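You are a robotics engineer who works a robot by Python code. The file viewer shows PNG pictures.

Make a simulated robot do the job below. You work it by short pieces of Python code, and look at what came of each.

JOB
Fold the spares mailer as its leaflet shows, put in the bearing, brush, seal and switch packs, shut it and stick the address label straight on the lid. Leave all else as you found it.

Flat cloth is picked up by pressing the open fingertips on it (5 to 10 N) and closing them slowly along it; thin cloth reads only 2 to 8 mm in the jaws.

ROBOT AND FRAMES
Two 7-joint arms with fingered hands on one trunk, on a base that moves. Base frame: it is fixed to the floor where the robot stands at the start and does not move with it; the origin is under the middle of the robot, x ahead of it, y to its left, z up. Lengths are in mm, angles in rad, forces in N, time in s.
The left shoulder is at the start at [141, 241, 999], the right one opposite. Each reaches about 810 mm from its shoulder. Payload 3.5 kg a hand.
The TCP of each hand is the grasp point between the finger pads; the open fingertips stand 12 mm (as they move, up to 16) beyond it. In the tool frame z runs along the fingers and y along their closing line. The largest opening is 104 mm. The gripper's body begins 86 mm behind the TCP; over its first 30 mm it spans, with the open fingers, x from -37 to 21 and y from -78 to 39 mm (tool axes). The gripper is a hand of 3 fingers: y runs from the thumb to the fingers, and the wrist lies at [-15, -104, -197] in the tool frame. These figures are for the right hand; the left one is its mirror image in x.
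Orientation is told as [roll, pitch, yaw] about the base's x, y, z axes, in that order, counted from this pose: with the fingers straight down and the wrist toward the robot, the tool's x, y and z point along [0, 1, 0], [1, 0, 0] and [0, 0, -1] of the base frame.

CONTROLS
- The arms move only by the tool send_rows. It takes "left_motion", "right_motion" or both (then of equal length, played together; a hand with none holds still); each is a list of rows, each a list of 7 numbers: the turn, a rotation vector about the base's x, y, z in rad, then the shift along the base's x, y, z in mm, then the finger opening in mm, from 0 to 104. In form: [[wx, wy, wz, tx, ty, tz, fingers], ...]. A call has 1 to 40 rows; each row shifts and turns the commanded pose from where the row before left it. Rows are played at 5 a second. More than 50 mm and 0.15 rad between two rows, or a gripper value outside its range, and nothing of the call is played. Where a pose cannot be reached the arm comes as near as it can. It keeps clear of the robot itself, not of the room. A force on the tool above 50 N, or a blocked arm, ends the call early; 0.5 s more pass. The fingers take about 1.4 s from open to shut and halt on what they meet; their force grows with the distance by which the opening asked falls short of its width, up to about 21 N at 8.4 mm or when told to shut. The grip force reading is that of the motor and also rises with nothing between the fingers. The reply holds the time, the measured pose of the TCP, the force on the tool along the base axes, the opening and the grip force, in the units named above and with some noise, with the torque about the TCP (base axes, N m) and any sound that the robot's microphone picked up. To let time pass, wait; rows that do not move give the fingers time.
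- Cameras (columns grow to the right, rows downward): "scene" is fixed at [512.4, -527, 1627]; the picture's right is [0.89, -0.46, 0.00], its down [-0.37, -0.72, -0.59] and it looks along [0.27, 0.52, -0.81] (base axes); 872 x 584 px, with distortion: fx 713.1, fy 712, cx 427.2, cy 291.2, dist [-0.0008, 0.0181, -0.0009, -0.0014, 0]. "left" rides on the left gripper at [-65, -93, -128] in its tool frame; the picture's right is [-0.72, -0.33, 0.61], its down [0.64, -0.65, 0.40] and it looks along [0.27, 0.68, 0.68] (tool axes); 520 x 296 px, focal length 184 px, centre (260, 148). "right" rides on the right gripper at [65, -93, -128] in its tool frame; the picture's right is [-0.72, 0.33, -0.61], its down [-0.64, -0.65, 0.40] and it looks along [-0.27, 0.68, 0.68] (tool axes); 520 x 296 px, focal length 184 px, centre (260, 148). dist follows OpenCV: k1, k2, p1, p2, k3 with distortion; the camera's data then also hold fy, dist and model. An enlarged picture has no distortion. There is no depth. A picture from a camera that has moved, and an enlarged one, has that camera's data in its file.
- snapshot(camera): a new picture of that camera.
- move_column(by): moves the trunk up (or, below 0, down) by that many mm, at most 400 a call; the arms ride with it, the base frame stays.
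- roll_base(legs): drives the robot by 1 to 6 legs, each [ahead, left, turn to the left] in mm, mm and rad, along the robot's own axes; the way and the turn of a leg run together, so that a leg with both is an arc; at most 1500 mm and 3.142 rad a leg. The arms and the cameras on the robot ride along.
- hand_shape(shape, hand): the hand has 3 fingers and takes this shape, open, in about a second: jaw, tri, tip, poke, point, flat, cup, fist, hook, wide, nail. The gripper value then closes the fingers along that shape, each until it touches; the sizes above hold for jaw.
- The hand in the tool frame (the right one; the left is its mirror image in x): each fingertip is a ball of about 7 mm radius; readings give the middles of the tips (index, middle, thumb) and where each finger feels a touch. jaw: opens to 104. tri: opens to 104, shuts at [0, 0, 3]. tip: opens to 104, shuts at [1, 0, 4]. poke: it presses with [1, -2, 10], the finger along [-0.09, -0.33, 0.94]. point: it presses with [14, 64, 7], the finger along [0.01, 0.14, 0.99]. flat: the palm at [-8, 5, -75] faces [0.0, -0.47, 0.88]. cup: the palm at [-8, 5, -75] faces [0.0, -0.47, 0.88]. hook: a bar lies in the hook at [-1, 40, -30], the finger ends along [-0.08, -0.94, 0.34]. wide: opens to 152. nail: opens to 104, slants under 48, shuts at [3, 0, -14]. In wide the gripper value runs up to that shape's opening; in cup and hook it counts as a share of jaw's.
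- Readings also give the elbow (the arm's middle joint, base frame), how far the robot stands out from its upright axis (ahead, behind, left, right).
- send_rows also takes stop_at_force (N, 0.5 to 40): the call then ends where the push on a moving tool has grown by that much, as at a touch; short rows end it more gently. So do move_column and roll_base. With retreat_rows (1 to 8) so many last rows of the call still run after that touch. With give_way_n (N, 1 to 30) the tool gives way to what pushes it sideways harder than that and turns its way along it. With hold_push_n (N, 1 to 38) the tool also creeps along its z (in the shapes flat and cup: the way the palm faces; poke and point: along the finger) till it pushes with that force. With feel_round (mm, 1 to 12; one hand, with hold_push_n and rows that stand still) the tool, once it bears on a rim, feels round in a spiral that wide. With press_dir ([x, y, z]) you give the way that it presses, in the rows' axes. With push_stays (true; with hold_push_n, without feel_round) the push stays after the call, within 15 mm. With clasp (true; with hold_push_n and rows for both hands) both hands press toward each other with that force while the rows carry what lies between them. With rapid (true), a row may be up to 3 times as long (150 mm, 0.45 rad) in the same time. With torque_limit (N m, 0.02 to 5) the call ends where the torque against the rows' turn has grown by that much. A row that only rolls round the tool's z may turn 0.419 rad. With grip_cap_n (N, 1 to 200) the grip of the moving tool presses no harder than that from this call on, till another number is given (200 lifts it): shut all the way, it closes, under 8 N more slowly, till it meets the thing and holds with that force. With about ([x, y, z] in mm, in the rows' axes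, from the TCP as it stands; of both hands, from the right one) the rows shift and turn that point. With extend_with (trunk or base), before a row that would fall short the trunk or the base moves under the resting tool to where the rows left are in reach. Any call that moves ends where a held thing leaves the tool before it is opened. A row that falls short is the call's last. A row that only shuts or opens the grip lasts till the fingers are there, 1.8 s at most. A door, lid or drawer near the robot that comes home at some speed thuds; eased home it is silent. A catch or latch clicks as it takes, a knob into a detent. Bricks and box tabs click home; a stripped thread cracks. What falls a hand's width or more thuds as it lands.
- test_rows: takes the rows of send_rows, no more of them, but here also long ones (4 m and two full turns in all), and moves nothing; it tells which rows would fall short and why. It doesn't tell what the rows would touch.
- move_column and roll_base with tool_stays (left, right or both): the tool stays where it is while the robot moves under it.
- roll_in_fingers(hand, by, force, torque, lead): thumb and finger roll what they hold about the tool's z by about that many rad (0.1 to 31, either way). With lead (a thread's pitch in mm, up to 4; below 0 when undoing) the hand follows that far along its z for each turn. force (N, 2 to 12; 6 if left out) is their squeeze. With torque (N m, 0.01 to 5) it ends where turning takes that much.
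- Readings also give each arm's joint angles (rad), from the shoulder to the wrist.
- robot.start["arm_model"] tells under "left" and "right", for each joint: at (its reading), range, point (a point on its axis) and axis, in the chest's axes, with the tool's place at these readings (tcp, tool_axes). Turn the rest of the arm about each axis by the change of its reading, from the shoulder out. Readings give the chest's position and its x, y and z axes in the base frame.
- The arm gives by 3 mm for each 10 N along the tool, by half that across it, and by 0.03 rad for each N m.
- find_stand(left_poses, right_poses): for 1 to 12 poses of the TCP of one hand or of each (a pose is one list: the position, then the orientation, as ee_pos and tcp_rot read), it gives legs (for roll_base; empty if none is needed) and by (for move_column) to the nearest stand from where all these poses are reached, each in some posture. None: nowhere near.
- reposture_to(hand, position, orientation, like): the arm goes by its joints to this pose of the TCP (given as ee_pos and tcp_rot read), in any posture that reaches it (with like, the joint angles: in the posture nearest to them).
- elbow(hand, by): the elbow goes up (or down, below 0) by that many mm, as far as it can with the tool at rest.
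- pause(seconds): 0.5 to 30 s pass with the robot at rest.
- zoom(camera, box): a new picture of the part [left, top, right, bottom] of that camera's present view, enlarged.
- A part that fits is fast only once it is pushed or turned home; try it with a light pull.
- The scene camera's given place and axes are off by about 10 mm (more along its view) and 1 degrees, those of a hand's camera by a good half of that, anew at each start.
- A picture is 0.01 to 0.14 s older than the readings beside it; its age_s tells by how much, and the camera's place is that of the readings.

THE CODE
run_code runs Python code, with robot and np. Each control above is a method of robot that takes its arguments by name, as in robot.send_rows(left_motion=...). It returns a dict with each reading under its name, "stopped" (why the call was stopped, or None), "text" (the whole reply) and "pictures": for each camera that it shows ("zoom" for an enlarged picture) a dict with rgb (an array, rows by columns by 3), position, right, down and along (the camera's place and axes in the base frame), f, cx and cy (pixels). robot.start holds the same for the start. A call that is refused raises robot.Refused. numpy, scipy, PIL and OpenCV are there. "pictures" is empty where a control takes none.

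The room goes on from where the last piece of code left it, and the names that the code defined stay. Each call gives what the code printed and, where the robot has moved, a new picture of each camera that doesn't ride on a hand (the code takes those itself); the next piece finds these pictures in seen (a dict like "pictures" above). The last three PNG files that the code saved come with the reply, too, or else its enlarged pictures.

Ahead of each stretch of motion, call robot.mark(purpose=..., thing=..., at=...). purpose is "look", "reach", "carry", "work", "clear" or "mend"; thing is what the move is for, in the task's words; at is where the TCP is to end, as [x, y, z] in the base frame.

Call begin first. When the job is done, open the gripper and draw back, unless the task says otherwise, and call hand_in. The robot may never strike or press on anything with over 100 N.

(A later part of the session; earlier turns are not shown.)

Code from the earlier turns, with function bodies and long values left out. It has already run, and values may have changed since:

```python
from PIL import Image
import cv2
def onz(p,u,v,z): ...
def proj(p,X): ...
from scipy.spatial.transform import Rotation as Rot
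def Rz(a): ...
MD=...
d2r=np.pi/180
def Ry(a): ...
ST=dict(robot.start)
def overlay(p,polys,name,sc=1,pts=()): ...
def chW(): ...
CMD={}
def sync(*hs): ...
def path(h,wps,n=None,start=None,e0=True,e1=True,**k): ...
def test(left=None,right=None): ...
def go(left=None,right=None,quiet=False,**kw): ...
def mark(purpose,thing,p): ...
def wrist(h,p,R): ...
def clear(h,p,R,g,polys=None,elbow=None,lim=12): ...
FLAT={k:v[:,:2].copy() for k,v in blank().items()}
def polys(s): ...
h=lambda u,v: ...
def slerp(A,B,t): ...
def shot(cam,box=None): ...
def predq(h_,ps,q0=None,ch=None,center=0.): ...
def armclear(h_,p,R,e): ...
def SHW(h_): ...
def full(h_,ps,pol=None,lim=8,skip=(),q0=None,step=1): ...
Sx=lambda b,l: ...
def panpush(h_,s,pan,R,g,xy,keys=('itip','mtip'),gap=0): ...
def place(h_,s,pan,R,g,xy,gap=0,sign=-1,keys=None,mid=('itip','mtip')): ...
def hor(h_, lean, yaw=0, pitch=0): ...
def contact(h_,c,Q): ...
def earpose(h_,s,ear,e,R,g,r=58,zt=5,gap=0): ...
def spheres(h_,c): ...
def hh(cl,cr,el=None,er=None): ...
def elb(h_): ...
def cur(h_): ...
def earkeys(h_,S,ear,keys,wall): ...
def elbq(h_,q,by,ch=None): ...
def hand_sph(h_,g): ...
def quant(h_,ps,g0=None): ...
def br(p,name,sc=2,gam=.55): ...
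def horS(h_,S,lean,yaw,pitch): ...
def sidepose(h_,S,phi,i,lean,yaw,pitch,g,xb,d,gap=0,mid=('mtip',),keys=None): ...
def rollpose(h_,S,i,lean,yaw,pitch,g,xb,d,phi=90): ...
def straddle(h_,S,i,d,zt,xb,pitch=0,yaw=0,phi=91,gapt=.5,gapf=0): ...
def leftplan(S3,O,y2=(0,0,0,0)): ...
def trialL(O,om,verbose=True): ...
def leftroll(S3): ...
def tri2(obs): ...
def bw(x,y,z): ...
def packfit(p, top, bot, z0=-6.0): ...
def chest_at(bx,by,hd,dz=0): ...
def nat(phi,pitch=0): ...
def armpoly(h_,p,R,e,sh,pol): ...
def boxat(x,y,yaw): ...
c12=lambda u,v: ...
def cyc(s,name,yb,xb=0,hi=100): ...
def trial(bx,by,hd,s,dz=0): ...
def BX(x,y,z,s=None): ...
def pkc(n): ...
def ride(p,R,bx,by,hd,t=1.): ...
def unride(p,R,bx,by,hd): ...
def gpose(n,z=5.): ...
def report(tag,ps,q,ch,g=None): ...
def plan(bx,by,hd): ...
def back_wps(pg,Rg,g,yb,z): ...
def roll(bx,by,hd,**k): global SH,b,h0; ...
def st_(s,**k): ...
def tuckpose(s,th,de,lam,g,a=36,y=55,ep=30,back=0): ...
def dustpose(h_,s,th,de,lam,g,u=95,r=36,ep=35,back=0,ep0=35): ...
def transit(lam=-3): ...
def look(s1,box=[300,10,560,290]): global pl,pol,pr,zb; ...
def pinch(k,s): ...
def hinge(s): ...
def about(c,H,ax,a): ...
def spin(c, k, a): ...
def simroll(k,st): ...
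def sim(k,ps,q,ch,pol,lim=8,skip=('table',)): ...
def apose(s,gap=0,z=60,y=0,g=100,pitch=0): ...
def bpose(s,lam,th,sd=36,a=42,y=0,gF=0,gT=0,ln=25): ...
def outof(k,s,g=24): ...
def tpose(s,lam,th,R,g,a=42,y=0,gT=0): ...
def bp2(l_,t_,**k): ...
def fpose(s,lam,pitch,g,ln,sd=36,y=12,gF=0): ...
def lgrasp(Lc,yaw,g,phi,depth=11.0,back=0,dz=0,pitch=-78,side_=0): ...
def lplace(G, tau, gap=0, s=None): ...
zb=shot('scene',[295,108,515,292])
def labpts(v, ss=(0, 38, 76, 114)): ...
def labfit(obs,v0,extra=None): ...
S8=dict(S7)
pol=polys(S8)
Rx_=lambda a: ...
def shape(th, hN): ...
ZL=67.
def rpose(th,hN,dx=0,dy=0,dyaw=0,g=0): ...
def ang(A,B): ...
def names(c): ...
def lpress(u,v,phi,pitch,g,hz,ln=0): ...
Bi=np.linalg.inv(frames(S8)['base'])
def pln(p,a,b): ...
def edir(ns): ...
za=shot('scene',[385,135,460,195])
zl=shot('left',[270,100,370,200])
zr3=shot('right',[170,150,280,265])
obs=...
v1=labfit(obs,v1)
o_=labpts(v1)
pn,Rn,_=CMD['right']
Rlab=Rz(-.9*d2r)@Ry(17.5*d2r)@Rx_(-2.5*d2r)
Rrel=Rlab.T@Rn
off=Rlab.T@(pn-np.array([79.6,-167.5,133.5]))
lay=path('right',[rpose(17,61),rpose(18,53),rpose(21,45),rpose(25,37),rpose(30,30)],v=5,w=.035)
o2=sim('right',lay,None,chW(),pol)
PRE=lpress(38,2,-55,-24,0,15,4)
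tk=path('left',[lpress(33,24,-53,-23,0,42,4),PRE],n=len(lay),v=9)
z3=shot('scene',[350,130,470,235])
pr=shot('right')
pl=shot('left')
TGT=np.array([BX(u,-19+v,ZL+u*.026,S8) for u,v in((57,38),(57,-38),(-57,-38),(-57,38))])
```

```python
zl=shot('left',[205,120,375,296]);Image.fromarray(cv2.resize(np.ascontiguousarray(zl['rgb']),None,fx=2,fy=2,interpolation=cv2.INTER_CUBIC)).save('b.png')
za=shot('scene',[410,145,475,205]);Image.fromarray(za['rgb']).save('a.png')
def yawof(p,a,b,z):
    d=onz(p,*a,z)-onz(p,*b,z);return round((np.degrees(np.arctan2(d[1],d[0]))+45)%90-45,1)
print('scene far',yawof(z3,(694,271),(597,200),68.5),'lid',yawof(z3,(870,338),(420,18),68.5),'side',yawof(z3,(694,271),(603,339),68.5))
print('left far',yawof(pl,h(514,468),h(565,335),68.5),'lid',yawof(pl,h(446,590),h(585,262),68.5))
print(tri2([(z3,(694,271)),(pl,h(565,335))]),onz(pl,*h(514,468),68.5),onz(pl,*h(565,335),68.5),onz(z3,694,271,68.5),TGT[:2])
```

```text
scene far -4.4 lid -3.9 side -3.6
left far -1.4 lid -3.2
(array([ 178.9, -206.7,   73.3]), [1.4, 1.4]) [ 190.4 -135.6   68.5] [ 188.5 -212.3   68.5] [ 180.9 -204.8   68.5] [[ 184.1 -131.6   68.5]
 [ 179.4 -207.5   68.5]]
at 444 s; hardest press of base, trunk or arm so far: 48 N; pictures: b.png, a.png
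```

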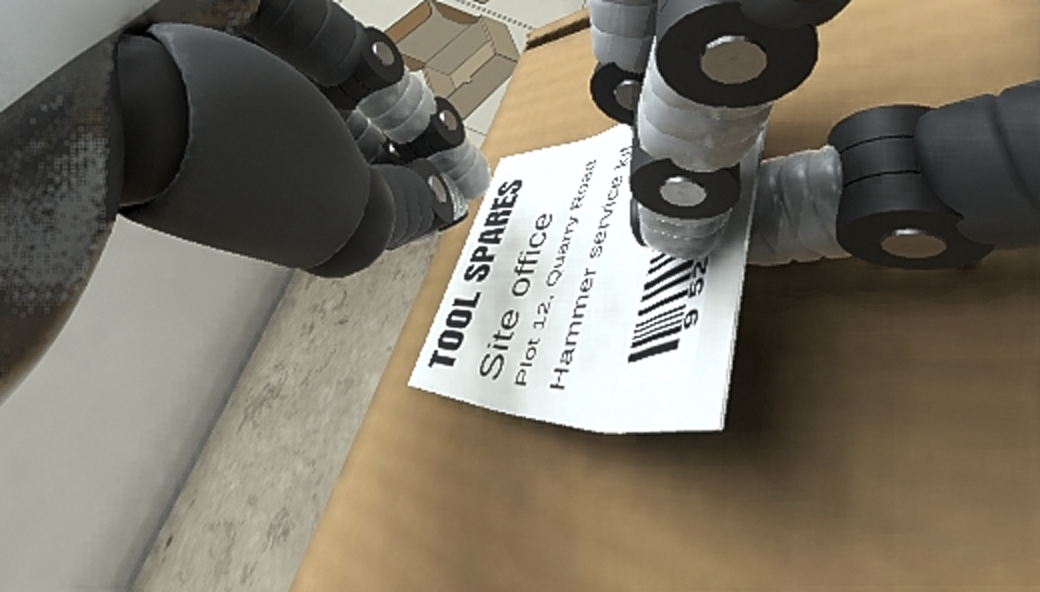

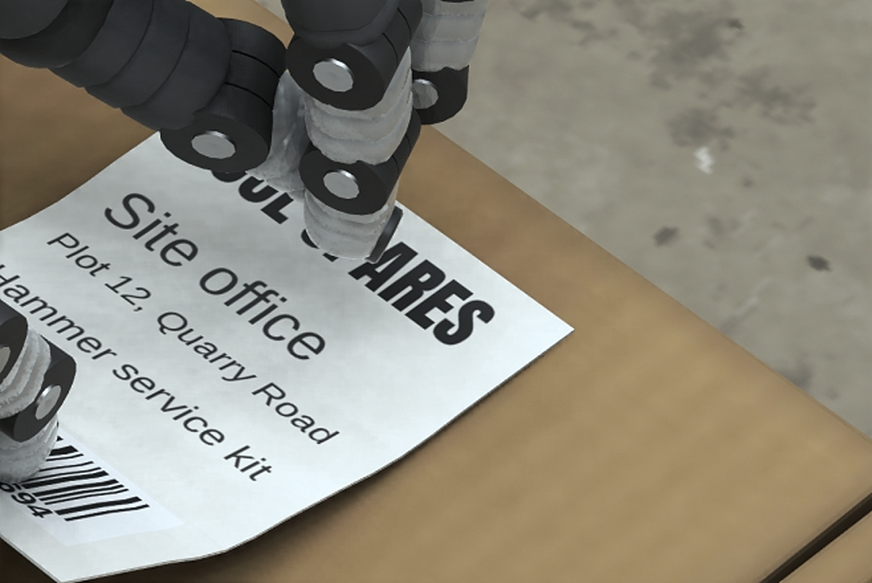

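```python
for zz in(68.5,71):
    print('scene far',yawof(za,(574,328),(400,201),zz),'lid',yawof(za,(871,443),(435,127),zz),'side',yawof(za,(574,328),(408,452),zz),'lid side',yawof(zb,(708,271),(481,450),zz))
    print('left far',yawof(zl,h(408,385),h(499,158),zz),'lid',yawof(zl,h(291,590),h(524,50),zz))
print(edir([pln(za,(574,328),(400,201)),pln(zl,h(408,385),h(499,158))]),edir([pln(za,(871,443),(435,127)),pln(zl,h(291,590),h(524,50))]))
print(tri2([(za,(574,328)),(zl,h(499,158))]),tri2([(za,(408,452)),(zl,h(560,146))]))
print(ST['left'].keys() if 'left' in ST else ST.keys())
```

```text
scene far -4.4 lid -4.5 side -3.6 lid side -3.3
left far -3.1 lid -3.9
scene far -4.4 lid -4.5 side -3.6 lid side -3.3
left far -3.1 lid -3.9
yaw -5.5 roll -1.5 yaw -5.0 roll -0.6
(array([ 178.3, -207.3,   73.3]), [0.6, 0.6]) (array([ 145.7, -203.3,   73.6]), [3.8, 3.8])
dict_keys(['stopped', 'text', 'time', 'left_ee_pos', 'left_tcp_rot', 'left_wrist_force', 'left_torque', 'left_width', 'left_grip_force', 'left_shape', 'left_fingertips', 'left_joint angles', 'left_elbow', 'right_ee_pos', 'right_tcp_rot', 'right_wrist_force', 'right_torque', 'right_width', 'right_grip_force', 'right_shape', 'right_fingertips', 'right_joint angles', 'right_elbow', 'trunk travel left (down, up)', 'robot x, y, heading', 'stands out', 'chest position', 'chest axes', 'pictures', 'arm_model', "right joints allow a turn about the tool's z of", 'right_touch', 'left_mean force', 'right_mean force', "left joints allow a turn about the tool's z of", 'left_touch', 'right_still pressing with', 'the left forearm leant on something, up to 48 N', 'hardest press of base, trunk or arm so far', 'stops so far', 'stopped in row 11 (left hand)', 'left hand out of reach, approached as far as the arm can', 'stopped in row 8 (left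 hand)', 'left_still pressing with', 'stopped in row 4 (right hand)', 'heard'])
at 444 s; hardest press of base, trunk or arm so far: 48 N; pictures: none, as the robot has not moved
```

```python
TK=lpress(38,2,-55,-24,0,0,4)
mark('work','address label',TK[0])
r=go(left=[CMD['left']]*10,hold_push_n=7,press_dir=[0,0,-1],push_stays=True)
print(r['text'][:1500])
z3=shot('scene',[350,130,470,235]);Image.fromarray(z3['rgb']).save('a.png')
zl=shot('left',[205,100,375,276]);Image.fromarray(cv2.resize(np.ascontiguousarray(zl['rgb']),None,fx=2,fy=2,interpolation=cv2.INTER_CUBIC)).save('b.png')
```

```text
t=446.6 stopped=None
 left: p=[ 164.6 -169.8   79.1] err=[ -1.6   1.7 -17.3] aerr=0.3 F=[-1.6  1.5  8.1] T=[-0.022, -0.002, -0.01] w=0.2 g=21.8 elb=[-169.  120.  262.] q=[1.57, 0.19, -1.54, 0.78, 2.0, -0.42, -0.72]
 right: p=[  83.2 -161.8   91.8] err=[-0.7  0.8  1. ] aerr=0.3 F=[-0.2 -0.8 -1.4] T=[-0.007, -0.019, -0.02] w=0.2 g=9.4 elb=[-233. -439.  174.] q=[1.26, 0.26, -1.72, 1.47, -0.82, -1.32, 2.09]
  left_mean force: [-0.72, 0.17, 2.27]
  left_still pressing with: 7
  right_mean force: [0.61, 0.01, -0.26]
  right_touch: [[6.1, -0.2, 3.0], [-11.1, 0.1, 2.0], [-0.4, -1.1, 2.8]]
  left joints allow a turn about the tool's z of: [0.175, 0.0]
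  hardest press of base, trunk or arm so far: 48 N
  stops so far: 1
time: 446.6
left_ee_pos: [855.8, 138.6, 866.1]
left_tcp_rot: [0.065, -0.422, -0.581]
left_wrist_force: [-2.0, 0.8, 8.1]
left_mean force: [-0.72, 0.17, 2.27]
left_still pressing with: 7
left_torque: [-0.02, -0.01, -0.01]
left_width: 0.2
left_grip_force: 21.8
left_shape: jaw
left_fingertips: [[-9.1, 2.2, 3.4], [10.2, 1.4, 3.0], [-0.6, 0.8, 0.7]]
left_joint angles: [1.567, 0.188, -1.536, 0.78, 1.995, -0.421, -0.719]
left_elbow: [439.0, 286.1, 1049.2]
right_ee_pos: [777.1, 116.2, 878.8]
right_tcp_rot: [0.316, -1.126, 0.176]
right_wrist_force: [0.1, -0.8, -1.4]
right_mean force: [0.61, 0.01, -0.26]
right_torque: [0.0, -0.02, -0.02]
right_width: 0.2
right_grip_force: 9.4
right_shape: jaw
right_fingertips: [[6.9, 4.5, 3.5], [-10.7, 6.2, 4.1], [-0.7, -5.8, 1.9]]
right_touch: [[6.1, -0.2, 3.0], [-11.1, 0.1, 2.0], [-0.4, -1.1, 2.8]]
right_joint angles: [1.262, 0.257, -1.723, 1.471, -0.815, -1.321, 2.094]
right_elbow: [584.7, -257.6, 960.7]
left joints allow a turn about the tool's z of: [0.175, 0.0]
trunk travel left (down, up): [-210.0, 544.0]
robot x, y, heading: [161.6, -96.4, 0.327]
stands out: [770.0, 240.0, 334.0, 354.0]
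chest position: [227.9, -73.0, 1117.0]
chest axes: [[0.9254, 0.3162, -0.2091], [-0.3233, 0.9463, -0.0001], [0.1979, 0.0677, 0.9779]]
hardest press of base, trunk or arm so far: 48 N
stops so far: 1
at 447 s; hardest press of base, trunk or arm so far: 48 N; pictures: scene, a.png, b.png
```

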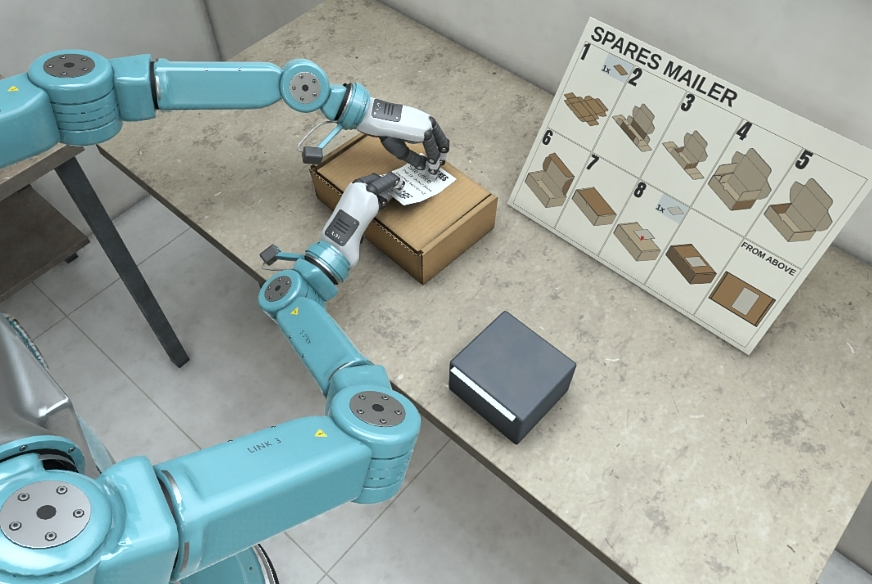

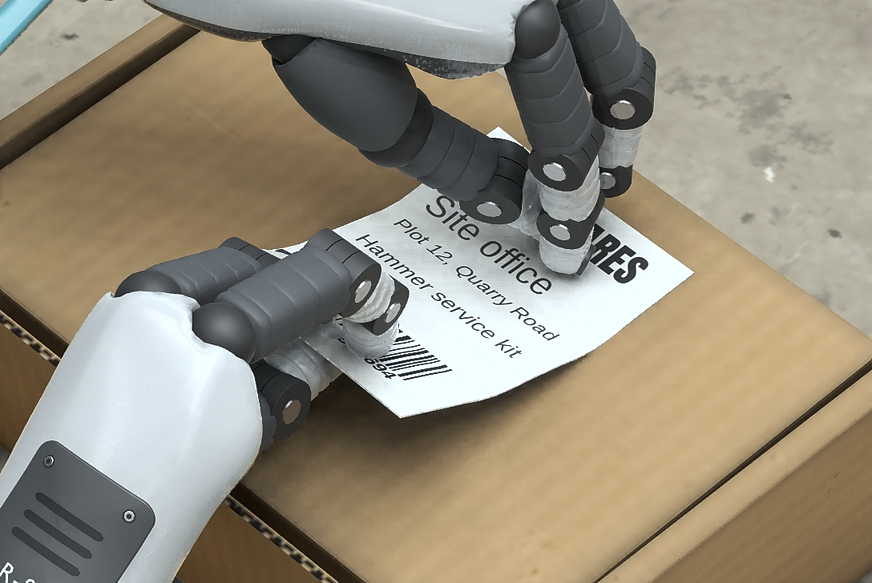

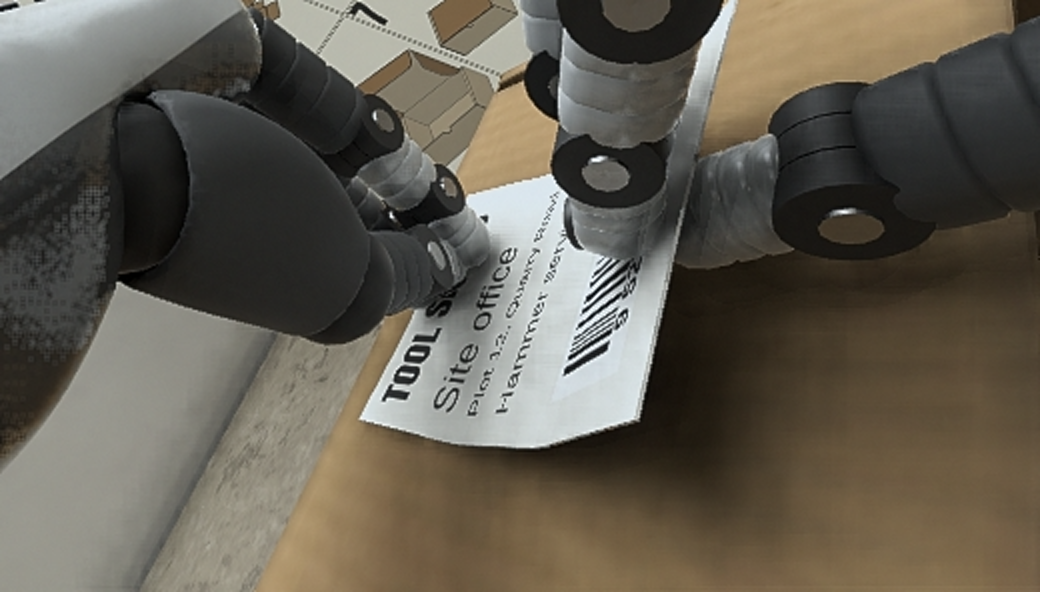

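```python
print(FLAT['tuck'].tolist(),FLAT['dustL'].tolist())
print('lowest z of tuck, dust',pol['tuck'][:,2].min().round(1),pol['dustL'][:,2].min().round(1),'base',pol['base'][:,2].round(1))
p0,R0_,_=CMD['right'];zt=R0_[:,2]
rel=[(p0+[0,0,1.],R0_,5),(p0+[0,0,2.],R0_,9)]
out=path('right',[(p0-zt*22+[0,0,3],R0_,10,9),(p0-zt*55+[0,-8,10],R0_,14,20),(np.array([-45,-275,165.]),nat(15,-62),40,32)],start=rel[-1])
o2=sim('right',rel+out,None,chW(),pol)
def vp(u,v,g,hz,phi=-3.6,pit=-1.5): return (BX(u,-19+v,ZL+u*.026-.6+11.5+hz,S8),nat(phi,pit),g)
sync('left');c0=cur('left');st=(c0[0],CMD['left'][1],0)
a1=path('left',[(c0[0]+[-3,1,14],slerp(st[1],nat(-3.6,-1.5),.08),0),(BX(0,-17,ZL+30,S8),slerp(st[1],nat(-3.6,-1.5),.6),14),vp(-20,0,25,5)],start=st,v=10)
o3=sim('left',a1,None,chW(),pol);print([q.round(2).tolist() for q,e in o3])
print(min(hh(a,out[-1],x[1],o2[-1][1]) for a,x in zip(a1,o3)),min(hh(st,b,o3[0][1],y[1]) for b,y in zip(rel+out,o2)))
for v in(22,-22):
    sim('left',path('left',[vp(0,v,72,5)],start=a1[-1]),o3[-1][0],chW(),pol,lim=3)
print(test(right=rel+out)[:50],test(left=a1+path('left',[vp(0,22,72,0),vp(0,-22,72,0)],start=a1[-1]))[:200])
```

```text
[[297.0, -105.0], [345.0, -105.0], [363.0, -87.0], [363.0, 87.0], [345.0, 105.0], [297.0, 105.0]] [[151.0, 109.0], [291.0, 109.0], [268.0, 172.0], [213.0, 172.0], [175.0, 149.0], [157.0, 130.0]]
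lowest z of tuck, dust -3.0 0.8 base [-4.1 -4.1 -4.1 -4.1]
right 12 dsh 284 468 margin 0.19 q6max -1.25 end [1.4, 0.9, -1.8, 2.3, -0.8, -1.2, 1.9] [-312.0, -610.0, 244.0]
     0 [  84. -163.   92.] 5 [(8, 'thumb', 'front')]
     1 [  84. -163.   93.] 9 [(8, 'thumb', 'front'), (8, 'ttip', 'lid')]
     2 [  82. -163.   93.] 9 [(8, 'thumb', 'front')]
left 11 dsh 512 554 margin 0.26 q6max -0.19 end [2.0, -0.0, -2.3, 1.1, 1.4, -0.8, 1.3] [-174.0, 52.0, 383.0]
     0 [ 164. -170.   85.] 0 [(4, 'ttip', 'lid')]
     10 [ 105. -165.   82.] 25 [(5, 'mtip', 'lid'), (6, 'itip', 'lid'), (6, 'ttip', 'lid')]
[[1.6, 0.21, -1.59, 0.82, 1.97, -0.4, -0.62], [1.67, 0.22, -1.71, 0.89, 1.9, -0.35, -0.41], [1.77, 0.22, -1.9, 0.96, 1.81, -0.28, -0.09], [1.92, 0.17, -2.18, 1.05, 1.62, -0.19, 0.42], [2.01, 0.12, -2.3, 1.13, 1.32, -0.23, 0.93], [2.03, 0.11, -2.28, 1.18, 1.24, -0.37, 1.11], [2.05, 0.08, -2.27, 1.19, 1.25, -0.48, 1.19], [2.06, 0.05, -2.27, 1.19, 1.3, -0.57, 1.25], [2.06, 0.01, -2.27, 1.16, 1.35, -0.67, 1.29], [2.04, -0.03, -2.26, 1.12, 1.41, -0.76, 1.31], [2.03, -0.05, -2.26, 1.09, 1.44, -0.8, 1.32]]
(29, 'cam', 'itip') (30, 'thumb', 'itip')
left 5 dsh 528 536 margin 0.31 q6max -0.78 end [2.0, -0.0, -2.2, 1.0, 1.5, -0.8, 1.2] [-171.0, 61.0, 374.0]
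left 5 dsh 530 554 margin 0.25 q6max -0.8 end [1.9, -0.1, -2.2, 0.8, 1.5, -0.8, 1.2] [-176.0, 22.0, 357.0]
every row is in reach
right fingertips at the last every row is in reach
left fingertips at the last pose, as now bent (base frame): [[829.0, 97.0, 857.0], [823.0, 115.0, 857.0], [825.0, 106.0, 859.0]]
at 447 s; hardest press of base, trunk or arm so far: 48 N; pictures: scene
```

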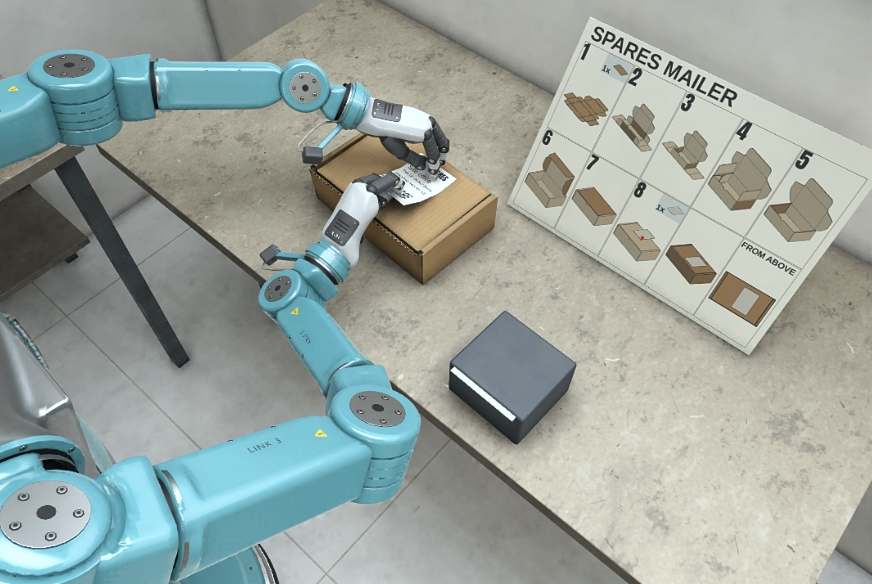

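```python
out=path('right',[(p0-zt*22+[0,0,3],R0_,10,9),(p0-zt*52+[0,-10,10],R0_,14,20),(np.array([-15,-345,155.]),nat(12,-62),40,34)],start=rel[-1])
o2=sim('right',rel+out,None,chW(),pol)
print(min(armclear('right',c[0],c[1],y[1]) for c,y in zip(rel+out,o2)),min(hh(vp(0,v,72,0),out[-1],None,o2[-1][1]) for v in(22,-22)))
t_=test(right=rel+out);print(t_[:40])
if t_.startswith('every'):
    mark('clear','address label',out[-1][0])
    r=go(right=rel+out)
    if r['stopped']: print(r['text'][:600])
    z3=shot('scene',[350,130,470,235]);Image.fromarray(z3['rgb']).save('a.png')
    zl=shot('left',[205,100,375,276]);Image.fromarray(cv2.resize(np.ascontiguousarray(zl['rgb']),None,fx=2,fy=2,interpolation=cv2.INTER_CUBIC)).save('b.png')
```

```text
right 13 dsh 311 468 margin 0.3 q6max -1.09 end [1.4, 1.1, -1.8, 2.2, -0.9, -1.1, 2.0] [-347.0, -638.0, 260.0]
     0 [  84. -163.   92.] 5 [(8, 'thumb', 'front')]
     1 [  84. -163.   93.] 9 [(8, 'thumb', 'front'), (8, 'ttip', 'lid')]
     2 [  82. -163.   93.] 9 [(8, 'thumb', 'front')]
(38, 'table') (68, 'cam', 'itip')
every row is in reach
right fingertips a
t=450.5 stopped=None
 left: p=[ 164.9 -171.5   76.7] err=[ 0.3 -1.7 -2.4] aerr=0.2 F=[-1.6 -0.   7.3] T=[0.013, -0.048, -0.01] w=0.2 g=20.9 elb=[-173.  117.  264.] q=[1.57, 0.18, -1.53, 0.78, 2.0, -0.42, -0.72]
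 right: p=[ -14.4 -343.3  158.4] err=[0.6 1.7 3.4] aerr=0.2 F=[0.6 0.7 1.5] T=[0.03, 0.021, 0.03] w=40.5 g=0.1 elb=[-345. -638.  262.] q=[1.44, 1.07, -1.84, 2.22, -0.88, -1.1, 2.05]
  left_still pressing with: 7
  left_touch: [-, [7.2, 0.1, 6.0], -]
  right_touch: [-, -, [0.4, -20.9, 2.8]]
  right joints allow a turn about the tool's z of: [2.443, -1.571]
  hardest press of base, trunk or arm so far: 48 N
  stops so far: 1
at 450 s; hardest press of base, trunk or arm so far: 48 N; pictures: scene, a.png, b.png
```

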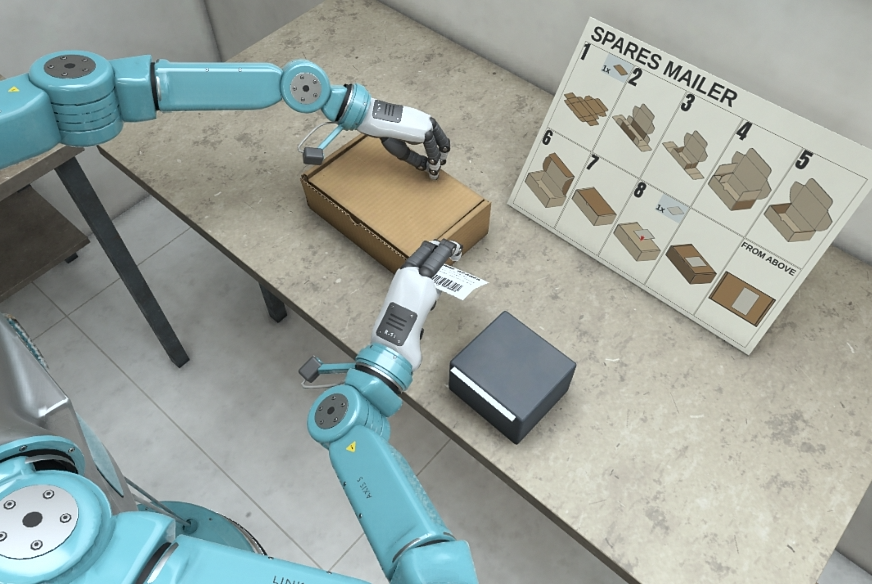

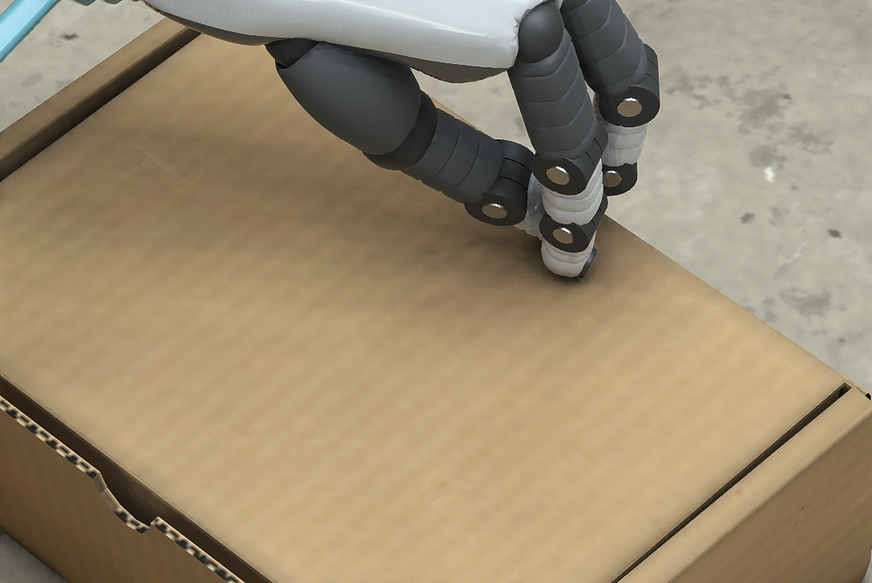

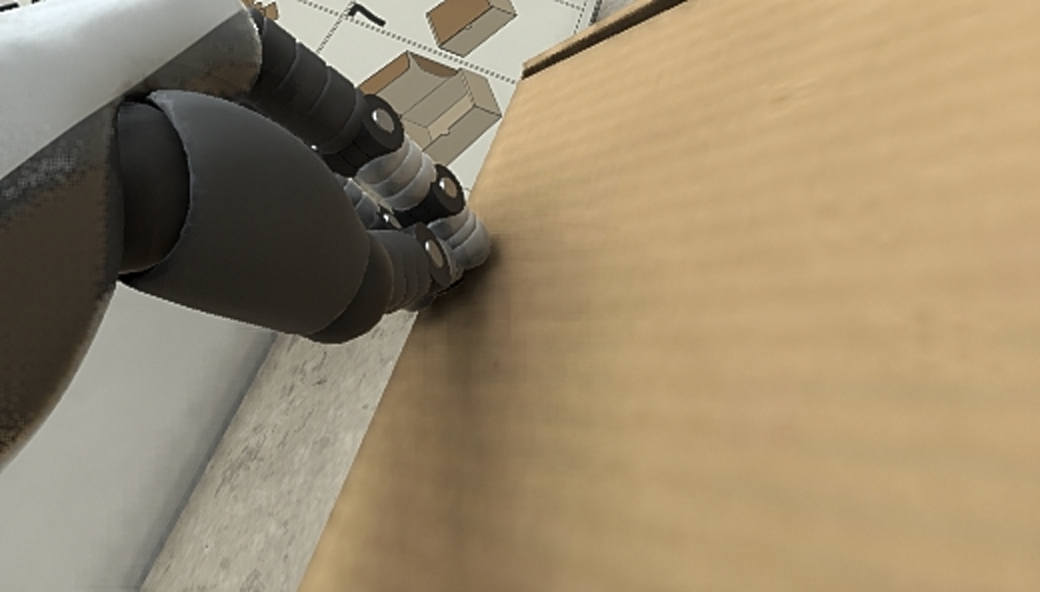

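```python
z4=shot('scene',[400,225,510,315]);Image.fromarray(z4['rgb']).save('a.png')
zr=shot('right',[160,110,330,280]);Image.fromarray(cv2.resize(np.ascontiguousarray(zr['rgb']),None,fx=2,fy=2,interpolation=cv2.INTER_CUBIC)).save('b.png')
pr=shot('right');pl=shot('left')
Image.fromarray(np.vstack([cv2.resize(np.ascontiguousarray(p['rgb']),None,fx=2,fy=2,interpolation=cv2.INTER_CUBIC) for p in (pl,pr)])).save('c.png')
print(r['text'])
```

```text
time: 450.5
left_ee_pos: [856.7, 137.1, 863.7]
left_tcp_rot: [0.066, -0.423, -0.585]
left_wrist_force: [-1.5, -0.6, 7.3]
left_still pressing with: 7
left_torque: [0.03, -0.04, -0.01]
left_width: 0.2
left_grip_force: 20.9
left_shape: jaw
left_fingertips: [[-9.1, 2.2, 3.4], [10.8, 2.7, 3.1], [1.2, 1.7, 0.1]]
left_touch: [-, [7.2, 0.1, 6.0], -]
left_joint angles: [1.566, 0.183, -1.532, 0.775, 1.995, -0.422, -0.724]
left_elbow: [436.6, 281.4, 1050.9]
right_ee_pos: [752.7, -88.4, 945.4]
right_tcp_rot: [0.002, -1.084, 0.584]
right_wrist_force: [0.3, 0.9, 1.5]
right_torque: [0.02, 0.03, 0.03]
right_width: 40.5
right_grip_force: 0.1
right_shape: jaw
right_fingertips: [[5.6, 27.4, 3.2], [-11.8, 27.3, 3.9], [0.7, -27.6, 2.8]]
right_touch: [-, -, [0.4, -20.9, 2.8]]
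right_joint angles: [1.438, 1.073, -1.841, 2.215, -0.876, -1.101, 2.049]
right_elbow: [553.0, -483.9, 1048.7]
right joints allow a turn about the tool's z of: [2.443, -1.571]
trunk travel left (down, up): [-210.0, 544.0]
robot x, y, heading: [161.6, -96.4, 0.327]
stands out: [772.0, 240.0, 333.0, 559.0]
chest position: [227.9, -73.2, 1117.2]
chest axes: [[0.9254, 0.3161, -0.2089], [-0.3233, 0.9463, 0.0], [0.1977, 0.0675, 0.9779]]
hardest press of base, trunk or arm so far: 48 N
stops so far: 1
at 450 s; hardest press of base, trunk or arm so far: 48 N; pictures: a.png, b.png, c.png
```

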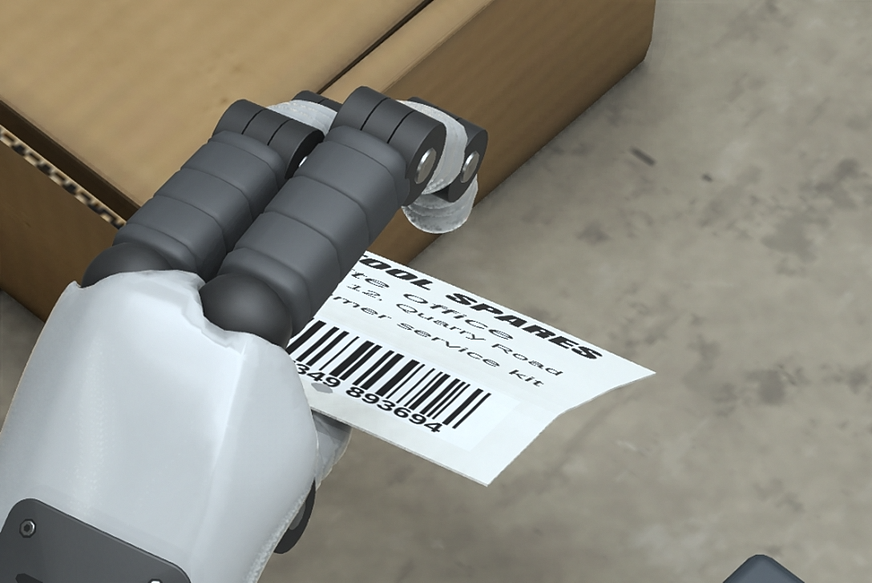

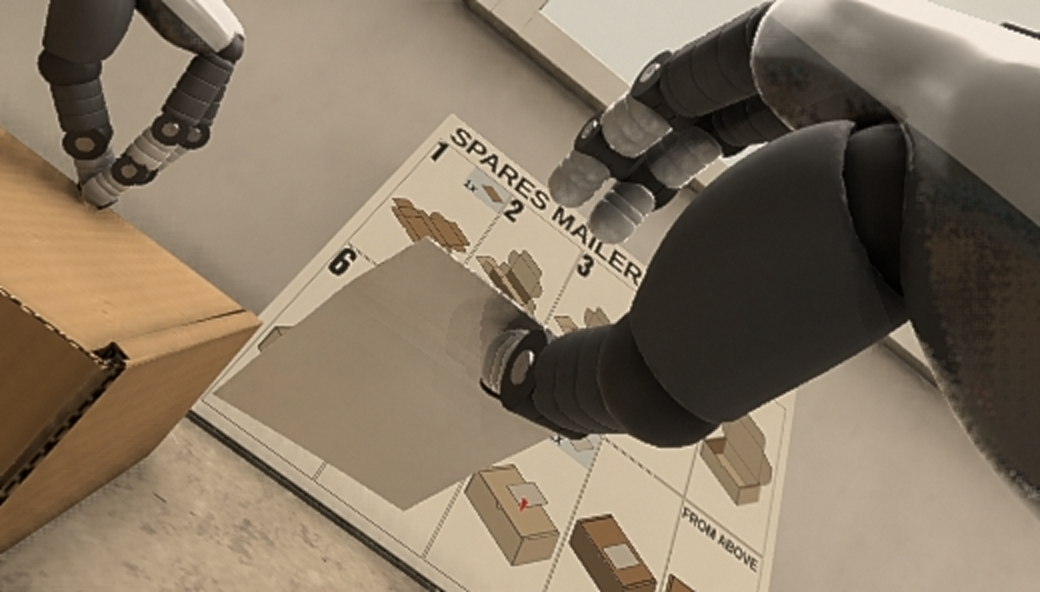

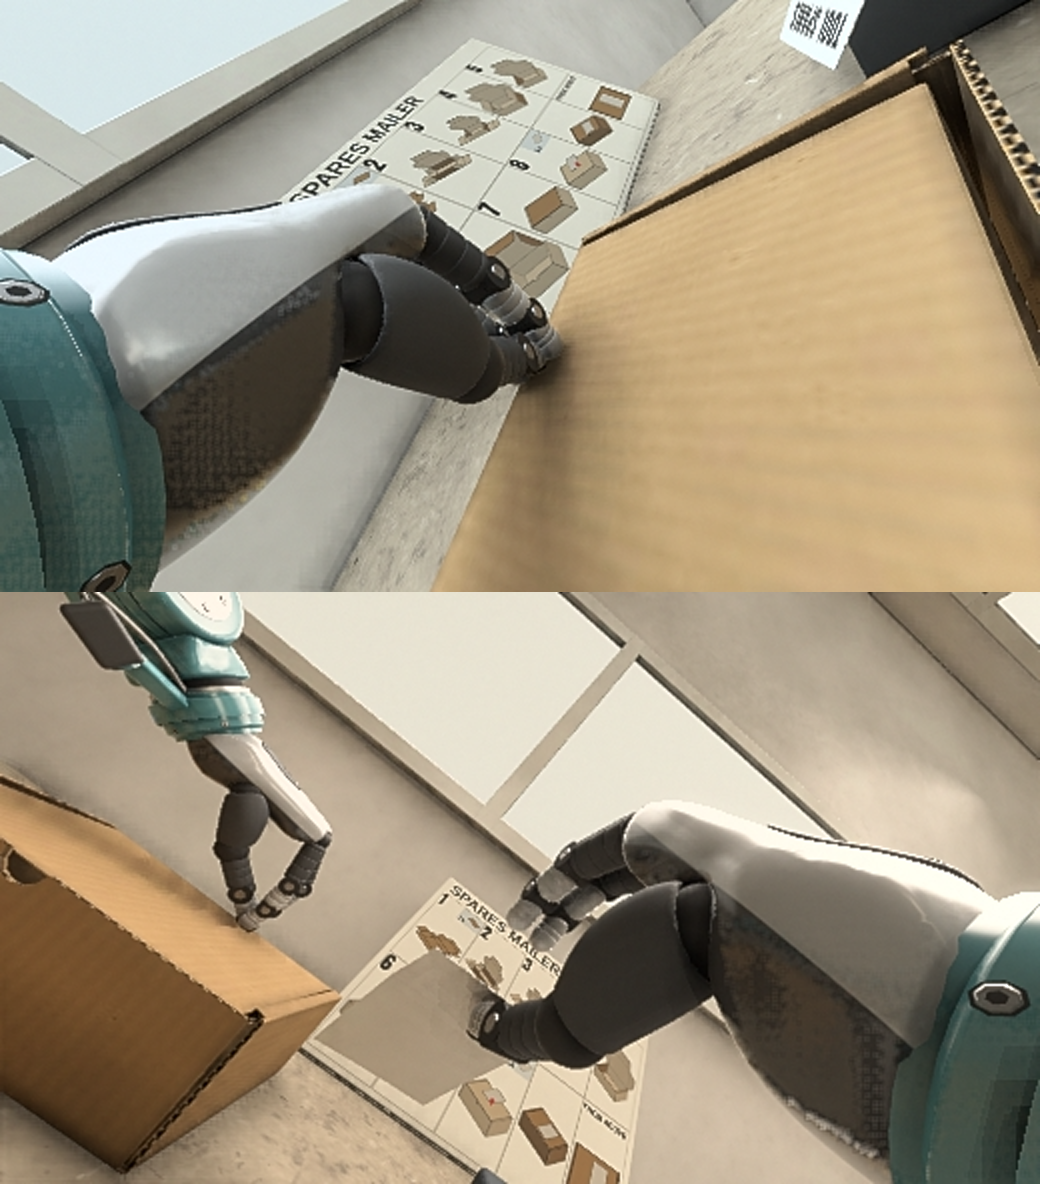

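```python
obs=[(z4,'FR',(656,373),1),(z4,'NR',(488,486),1),(z4,'HR',(556,416),.4),(zr,'NL',h(428,235),.7),(zr,'FL',h(213,394),.7),(zr,'FR',h(408,511),.7),(pl,'FL',h(780,35),.4),(pl,'FR',h(835,70),.4)]
pc,Rc,_=cur('right')
v5=labfit(obs,np.array([-30,-343,140,0,35,0,12,6.]));o_=labpts(v5);print({k:x.round(1).tolist() for k,x in o_.items()})
R5=Rz(v5[3]*d2r)@Ry(v5[4]*d2r)@Rx_(v5[5]*d2r)
print('label axes in tool now\n',(Rc.T@R5).round(3).tolist(),'\nbefore\n',Rrel.T.round(3).tolist())
print('rel rot deg',np.degrees(Rot.from_matrix((Rc.T@R5).T@Rrel.T).as_rotvec()).round(1))
th_now=pc+Rc@np.array([.7,-27.6,2.8]);print('thumb centre in label frame now',(R5.T@(th_now-v5[:3])).round(1),'before',(off+Rrel@np.array([-.7,-5.8,1.9])).round(1))
zb=shot('scene',[285,110,505,295]);Image.fromarray(zb['rgb']).save('a.png')
Q={'lab':np.array([o_[k] for k in('NL','HL','KL','FL','FR','KR','HR','NR')])}
overlay(zr,Q,'b.png',2)
zt_=shot('right',[215,170,285,245]);Image.fromarray(cv2.resize(np.ascontiguousarray(zt_['rgb']),None,fx=2,fy=2,interpolation=cv2.INTER_CUBIC)).save('c.png')
```

```text
[ -25.8 -344.7  139.9   12.4   24.6    6.5   18.2    8.3] [ 1.2  1.5  1.1  2.   3.4  3.1  9.1 10.5]
{'NL': [-32.1, -307.7, 143.7], 'NR': [-19.4, -381.7, 136.0], 'HL': [1.6, -300.3, 127.9], 'HR': [14.3, -374.2, 120.2], 'KL': [28.6, -293.0, 102.2], 'KR': [41.3, -366.9, 94.5], 'FL': [51.6, -286.0, 72.7], 'FR': [64.3, -359.9, 65.0]}
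label axes in tool now
 [[0.005, 0.994, -0.109], [0.058, 0.109, 0.992], [0.998, -0.011, -0.057]] 
before
 [[-0.198, 0.979, 0.041], [-0.078, -0.058, 0.995], [0.977, 0.194, 0.088]]
rel rot deg [ -9.4   7.5 -12. ]
thumb centre in label frame now [ 3.8 -1.  -6.1] before [13.8  0.8 -6.3]
at 450 s; hardest press of base, trunk or arm so far: 48 N; pictures: a.png, b.png, c.png
```

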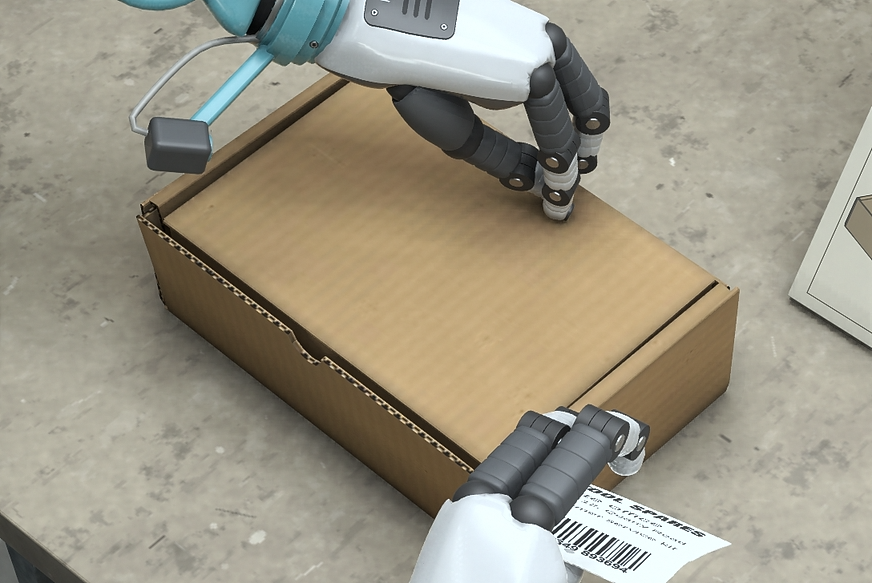

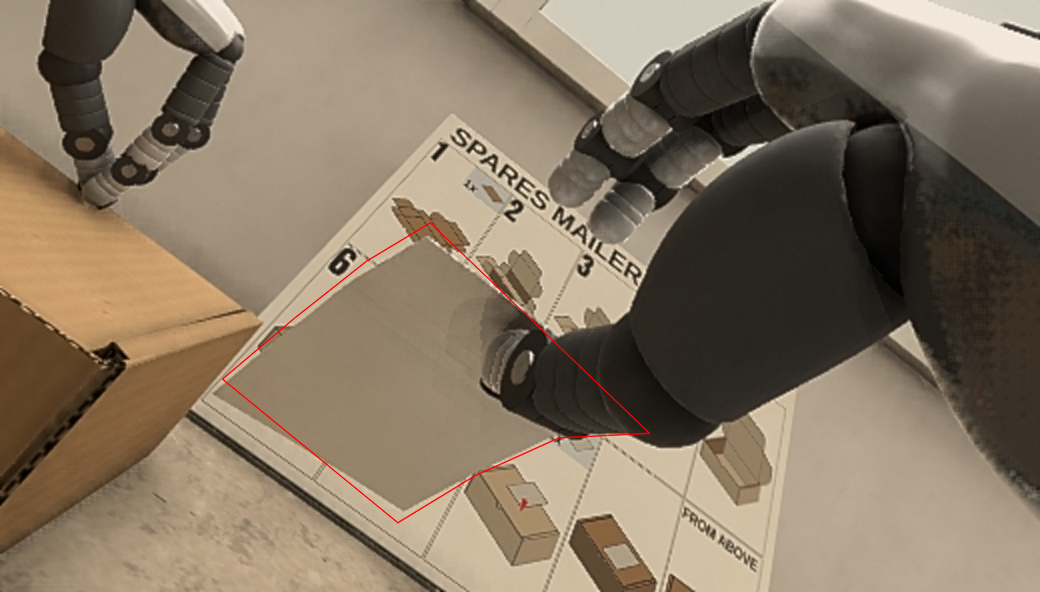

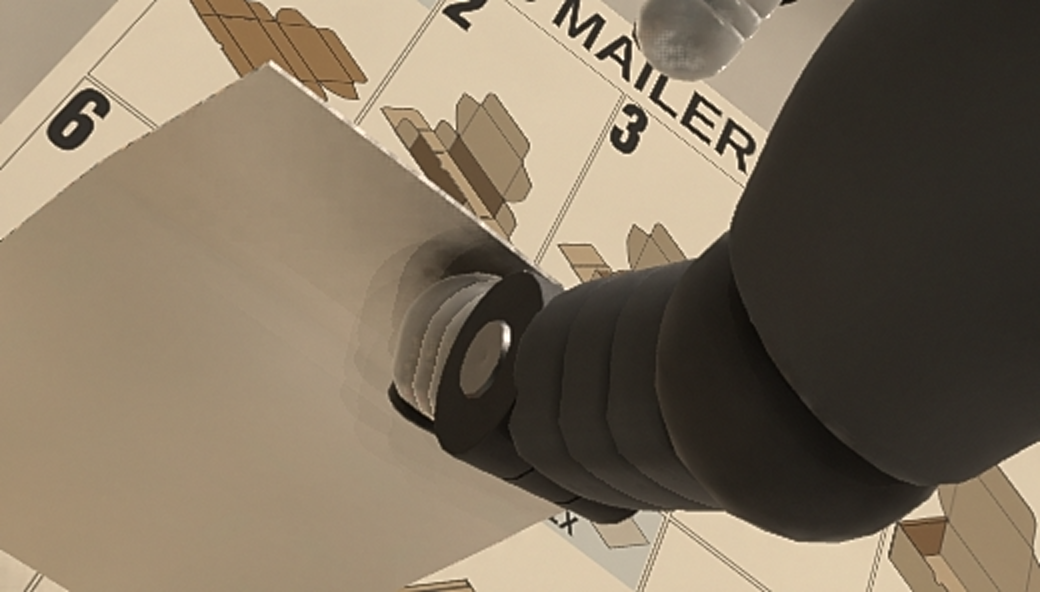

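```python
obs=[(z4,'FR',(656,373),1),(z4,'NR',(488,486),1),(z4,'HR',(556,416),.4),(zr,'NL',h(428,235),1),(zr,'FL',h(213,394),.8),(zr,'FR',h(408,511),.8),(zr,'HL',h(345,281),.3)]
def ex5(v,o):
    n1=pln(z4,(656,373),(362,251));n2=pln(z4,(488,486),(312,409));n3=pln(zt_,h(270,61),h(562,290))
    return [n1@(o['FL']-z4['position']),n2@(o['NL']-z4['position']),.5*n3@(o['NR']-zt_['position'])]
v5=labfit(obs,v5,ex5);o_=labpts(v5);print({k:x.round(1).tolist() for k,x in o_.items()})
print('left cam pts',{k:(proj(pl,x)*2).round().tolist() for k,x in o_.items() if k[0] in 'FK'})
R5=Rz(v5[3]*d2r)@Ry(v5[4]*d2r)@Rx_(v5[5]*d2r)
print('label axes in tool now',(Rc.T@R5).round(3).tolist(),'thumb centre in label frame',(R5.T@(th_now-v5[:3])).round(1), 'spot',(R5.T@(onz(z4,322,387,v5[2]-3)-v5[:3])).round(1))
for nm,uv,z in(('BR',(717,282),68),('Bk',(584,187),68),('Fr',(474,461),65),('FL',(163,224),65),('wBR',(738,291),70),('wFL',(141,203),70),('bBR',(727,389),-6),('bFL',(168,311),-6)):
    print(nm,onz(zb,*uv,z).round(1))
print(yawof(zb,(717,282),(584,187),68),yawof(zb,(163,224),(474,461),65),yawof(zb,(717,283),(570,406),68),yawof(zb,(163,224),(350,88),66))
```

```text
[ -29.9 -345.7  141.1   14.1   29.9    0.5   10.6    7.8] [0.3 0.1 0.2 0.4 0.2 0.6 0.4]
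{'NL': [-38.9, -309.1, 141.3], 'NR': [-20.8, -382.2, 140.8], 'HL': [-7.0, -301.0, 122.4], 'HR': [11.1, -374.2, 121.9], 'KL': [21.0, -293.9, 97.7], 'KR': [39.1, -367.1, 97.2], 'FL': [45.5, -287.7, 69.4], 'FR': [63.6, -360.8, 68.9]}
left cam pts {'KL': [897.0, -68.0], 'KR': [813.0, -59.0], 'FL': [843.0, 71.0], 'FR': [785.0, 40.0]}
label axes in tool now [[0.03, 0.999, 0.011], [-0.035, -0.009, 0.999], [0.999, -0.031, 0.035]] thumb centre in label frame [ 8.6 -0.4 -4.7] spot [8.1 0.6 1.2]
BR [ 176.3 -261.8   68. ]
Bk [ 181.9 -175.5   68. ]
Fr [  26.  -246.3   65. ]
FL [ 33.6 -39.   65. ]
wBR [ 176.8 -273.6   70. ]
wFL [ 33.2 -25.1  70. ]
bBR [ 180.2 -270.7   -6. ]
bFL [ 34.2 -27.5  -6. ]
-3.7 -2.1 -1.7 -0.9
at 450 s; hardest press of base, trunk or arm so far: 48 N; pictures: none, as the robot has not moved
```

```python
S8=dict(S8);S8.update(x=105.2,y=-150.4,yaw=-1.9);pol=polys(S8)
Rrel=(Rc.T@R5).T;off=np.array([8.6,-.4,-5.5])-Rrel@np.array([0,-6.,2.]);print(off.round(1))
LP=[(17,61),(19,53),(25,45),(33,38.5),(43,33.5),(52,31.5)]
for th,hN in[(17,68)]+LP:
    c=rpose(th,hN);a,ex,hf=shape(th,hN);print(th,hN,a.round(),round(ex,1),round(hf),c[0].round(1))
HOV=rpose(17,68);END=rpose(*LP[-1]);xb=Rz(S8['yaw']*d2r)[:,0]
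OUT=[(END[0]+END[1][:,1]*4,END[1],10),(END[0]+END[1][:,1]*4-xb*14-[0,0,4],END[1],10),(END[0]+END[1][:,1]*4-xb*30-[0,0,6],END[1],10)]
for c in[END]+OUT: print(c[0].round(),clear('right',*c,pol,None,14))
res=[];ql=np.array(ST['left_joint angles']);rg=MD['left']['rg'];sh=chW()[0]+chW()[1]@MD['left']['S']
for phi in(-50,-60,-70,-80,-90):
  for pit in(0,-8,-16,-24):
    for ln in(-10,0,10,20):
        c=lpress(2,0,phi,pit,0,0,ln);d=np.linalg.norm(wrist('left',c[0],c[1])-sh)
        if d>560: continue
        cl=min(hh(c,e_) for e_ in[END]+OUT)
        if cl[0]<12: continue
        o=predq('left',path('left',[c],start=st),None,chW());q=o[-1][0]
        res.append((phi,pit,ln,round(d),cl,round(np.degrees(np.arccos(-c[1][2,2]))),round(float(np.minimum(q-rg[:,0],rg[:,1]-q).min()),2),round(float(q[5]),2),armclear('left',c[0],c[1],o[-1][1]),[x[:2] for x in clear('left',*c,pol,None,5)]))
for r_ in res: print(r_)
```

```text
[ 6.4 -0.4  0.4]
17 68 [32. 36.] 99.2 14 [  68.7 -168.6  133.5]
17 61 [32. 36.] 99.2 7 [  68.7 -168.6  126.5]
19 53 [31. 33.] 100.1 0 [  67.6 -168.6  118.3]
25 45 [25. 20.] 104.7 0 [  62.9 -168.4  109.7]
33 38.5 [19.  8.] 105.4 0 [  61.8 -168.4  102.4]
43 33.5 [12.  0.] 103.0 0 [  63.5 -168.4   96.5]
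52 31.5 [2. 0.] 99.4 0 [  66.5 -168.5   93.7]
[  66. -169.   94.] [(13, 'ttip', 'lid')]
[  70. -169.   96.] [(13, 'ttip', 'lid')]
[  56. -168.   92.] [(9, 'ttip', 'lid')]
[  40. -168.   90.] [(7, 'ttip', 'front'), (8, 'ttip', 'lid'), (8, 'ttip', 'tuck'), (13, 'thumb', 'front')]
at 450 s; hardest press of base, trunk or arm so far: 48 N; pictures: none, as the robot has not moved
```

```python
def best(th,hN,u,v,top=3,g=8,phiR=0):
    E=rpose(th,hN);O=[(E[0]+E[1][:,1]*g/2*.8,E[1],g),(E[0]+E[1][:,1]*g/2*.8-xb*30-[0,0,3],E[1],g)];res=[]
    for phi in(-50,-60,-70,-80,-90,-100):
      for pit in(0,-10,-20,-30):
        for ln in(-20,-10,0,10,20,30):
            c=lpress(u,v,phi,pit,0,0,ln);d=np.linalg.norm(wrist('left',c[0],c[1])-sh)
            tilt=np.degrees(np.arccos(-c[1][2,2]))
            if d>560 or tilt>31: continue
            res.append((min(hh(c,e_) for e_ in[E]+O),phi,pit,ln,round(d),round(tilt)))
    return sorted(res,reverse=True)[:top]
for th,hN in((52,31.5),(45,29),(38,27),(32,27)):
    for u,v in((2,0),(8,0),(8,12),(30,0)):
        print(th,u,v,best(th,hN,u,v,2))
```

```text
52 2 0 [((10, 'thumb', 'itip'), -50, -20, -20, 559, 28), ((8, 'thumb', 'itip'), -60, -20, -10, 558, 22)]
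52 8 0 [((11, 'thumb', 'itip'), -50, -10, -10, 558, 14), ((10, 'thumb', 'index'), -50, 0, 0, 554, 0)]
52 8 12 [((18, 'thumb', 'index'), -50, 0, 0, 551, 0), ((17, 'thumb', 'itip'), -50, -10, -10, 556, 14)]
52 30 0 [((25, 'thumb', 'itip'), -60, -20, 0, 558, 20), ((23, 'thumb', 'itip'), -60, -30, 0, 548, 30)]
45 2 0 [((13, 'thumb', 'itip'), -50, -20, -20, 559, 28), ((11, 'thumb', 'itip'), -60, -20, -10, 558, 22)]
45 8 0 [((14, 'thumb', 'itip'), -50, -10, -10, 558, 14), ((14, 'index', 'middle'), -70, -20, 0, 560, 20)]
45 8 12 [((21, 'thumb', 'itip'), -50, 0, 0, 551, 0), ((20, 'thumb', 'itip'), -50, -10, -10, 556, 14)]
45 30 0 [((28, 'thumb', 'itip'), -60, -20, 0, 558, 20), ((27, 'thumb', 'itip'), -60, -30, 0, 548, 30)]
38 2 0 [((16, 'thumb', 'itip'), -50, -20, -20, 559, 28), ((14, 'thumb', 'itip'), -60, -20, -10, 558, 22)]
38 8 0 [((17, 'thumb', 'itip'), -50, -10, -10, 558, 14), ((17, 'thumb', 'itip'), -70, -20, 0, 560, 20)]
38 8 12 [((23, 'thumb', 'itip'), -50, 0, 0, 551, 0), ((23, 'thumb', 'itip'), -50, -10, -10, 556, 14)]
38 30 0 [((31, 'cam', 'palm'), -60, -20, 0, 558, 20), ((29, 'thumb', 'itip'), -60, -30, 0, 548, 30)]
32 2 0 [((18, 'thumb', 'itip'), -50, -20, -20, 559, 28), ((16, 'thumb', 'itip'), -60, -20, -10, 558, 22)]
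32 8 0 [((21, 'thumb', 'itip'), -70, 0, 10, 557, 10), ((20, 'thumb', 'itip'), -50, -10, -10, 558, 14)]
32 8 12 [((25, 'thumb', 'itip'), -50, 0, 0, 551, 0), ((25, 'thumb', 'itip'), -50, -10, -10, 556, 14)]
32 30 0 [((33, 'cam', 'index'), -60, -20, 0, 558, 20), ((31, 'thumb', 'itip'), -60, -30, 0, 548, 30)]
at 450 s; hardest press of base, trunk or arm so far: 48 N; pictures: none, as the robot has not moved
```

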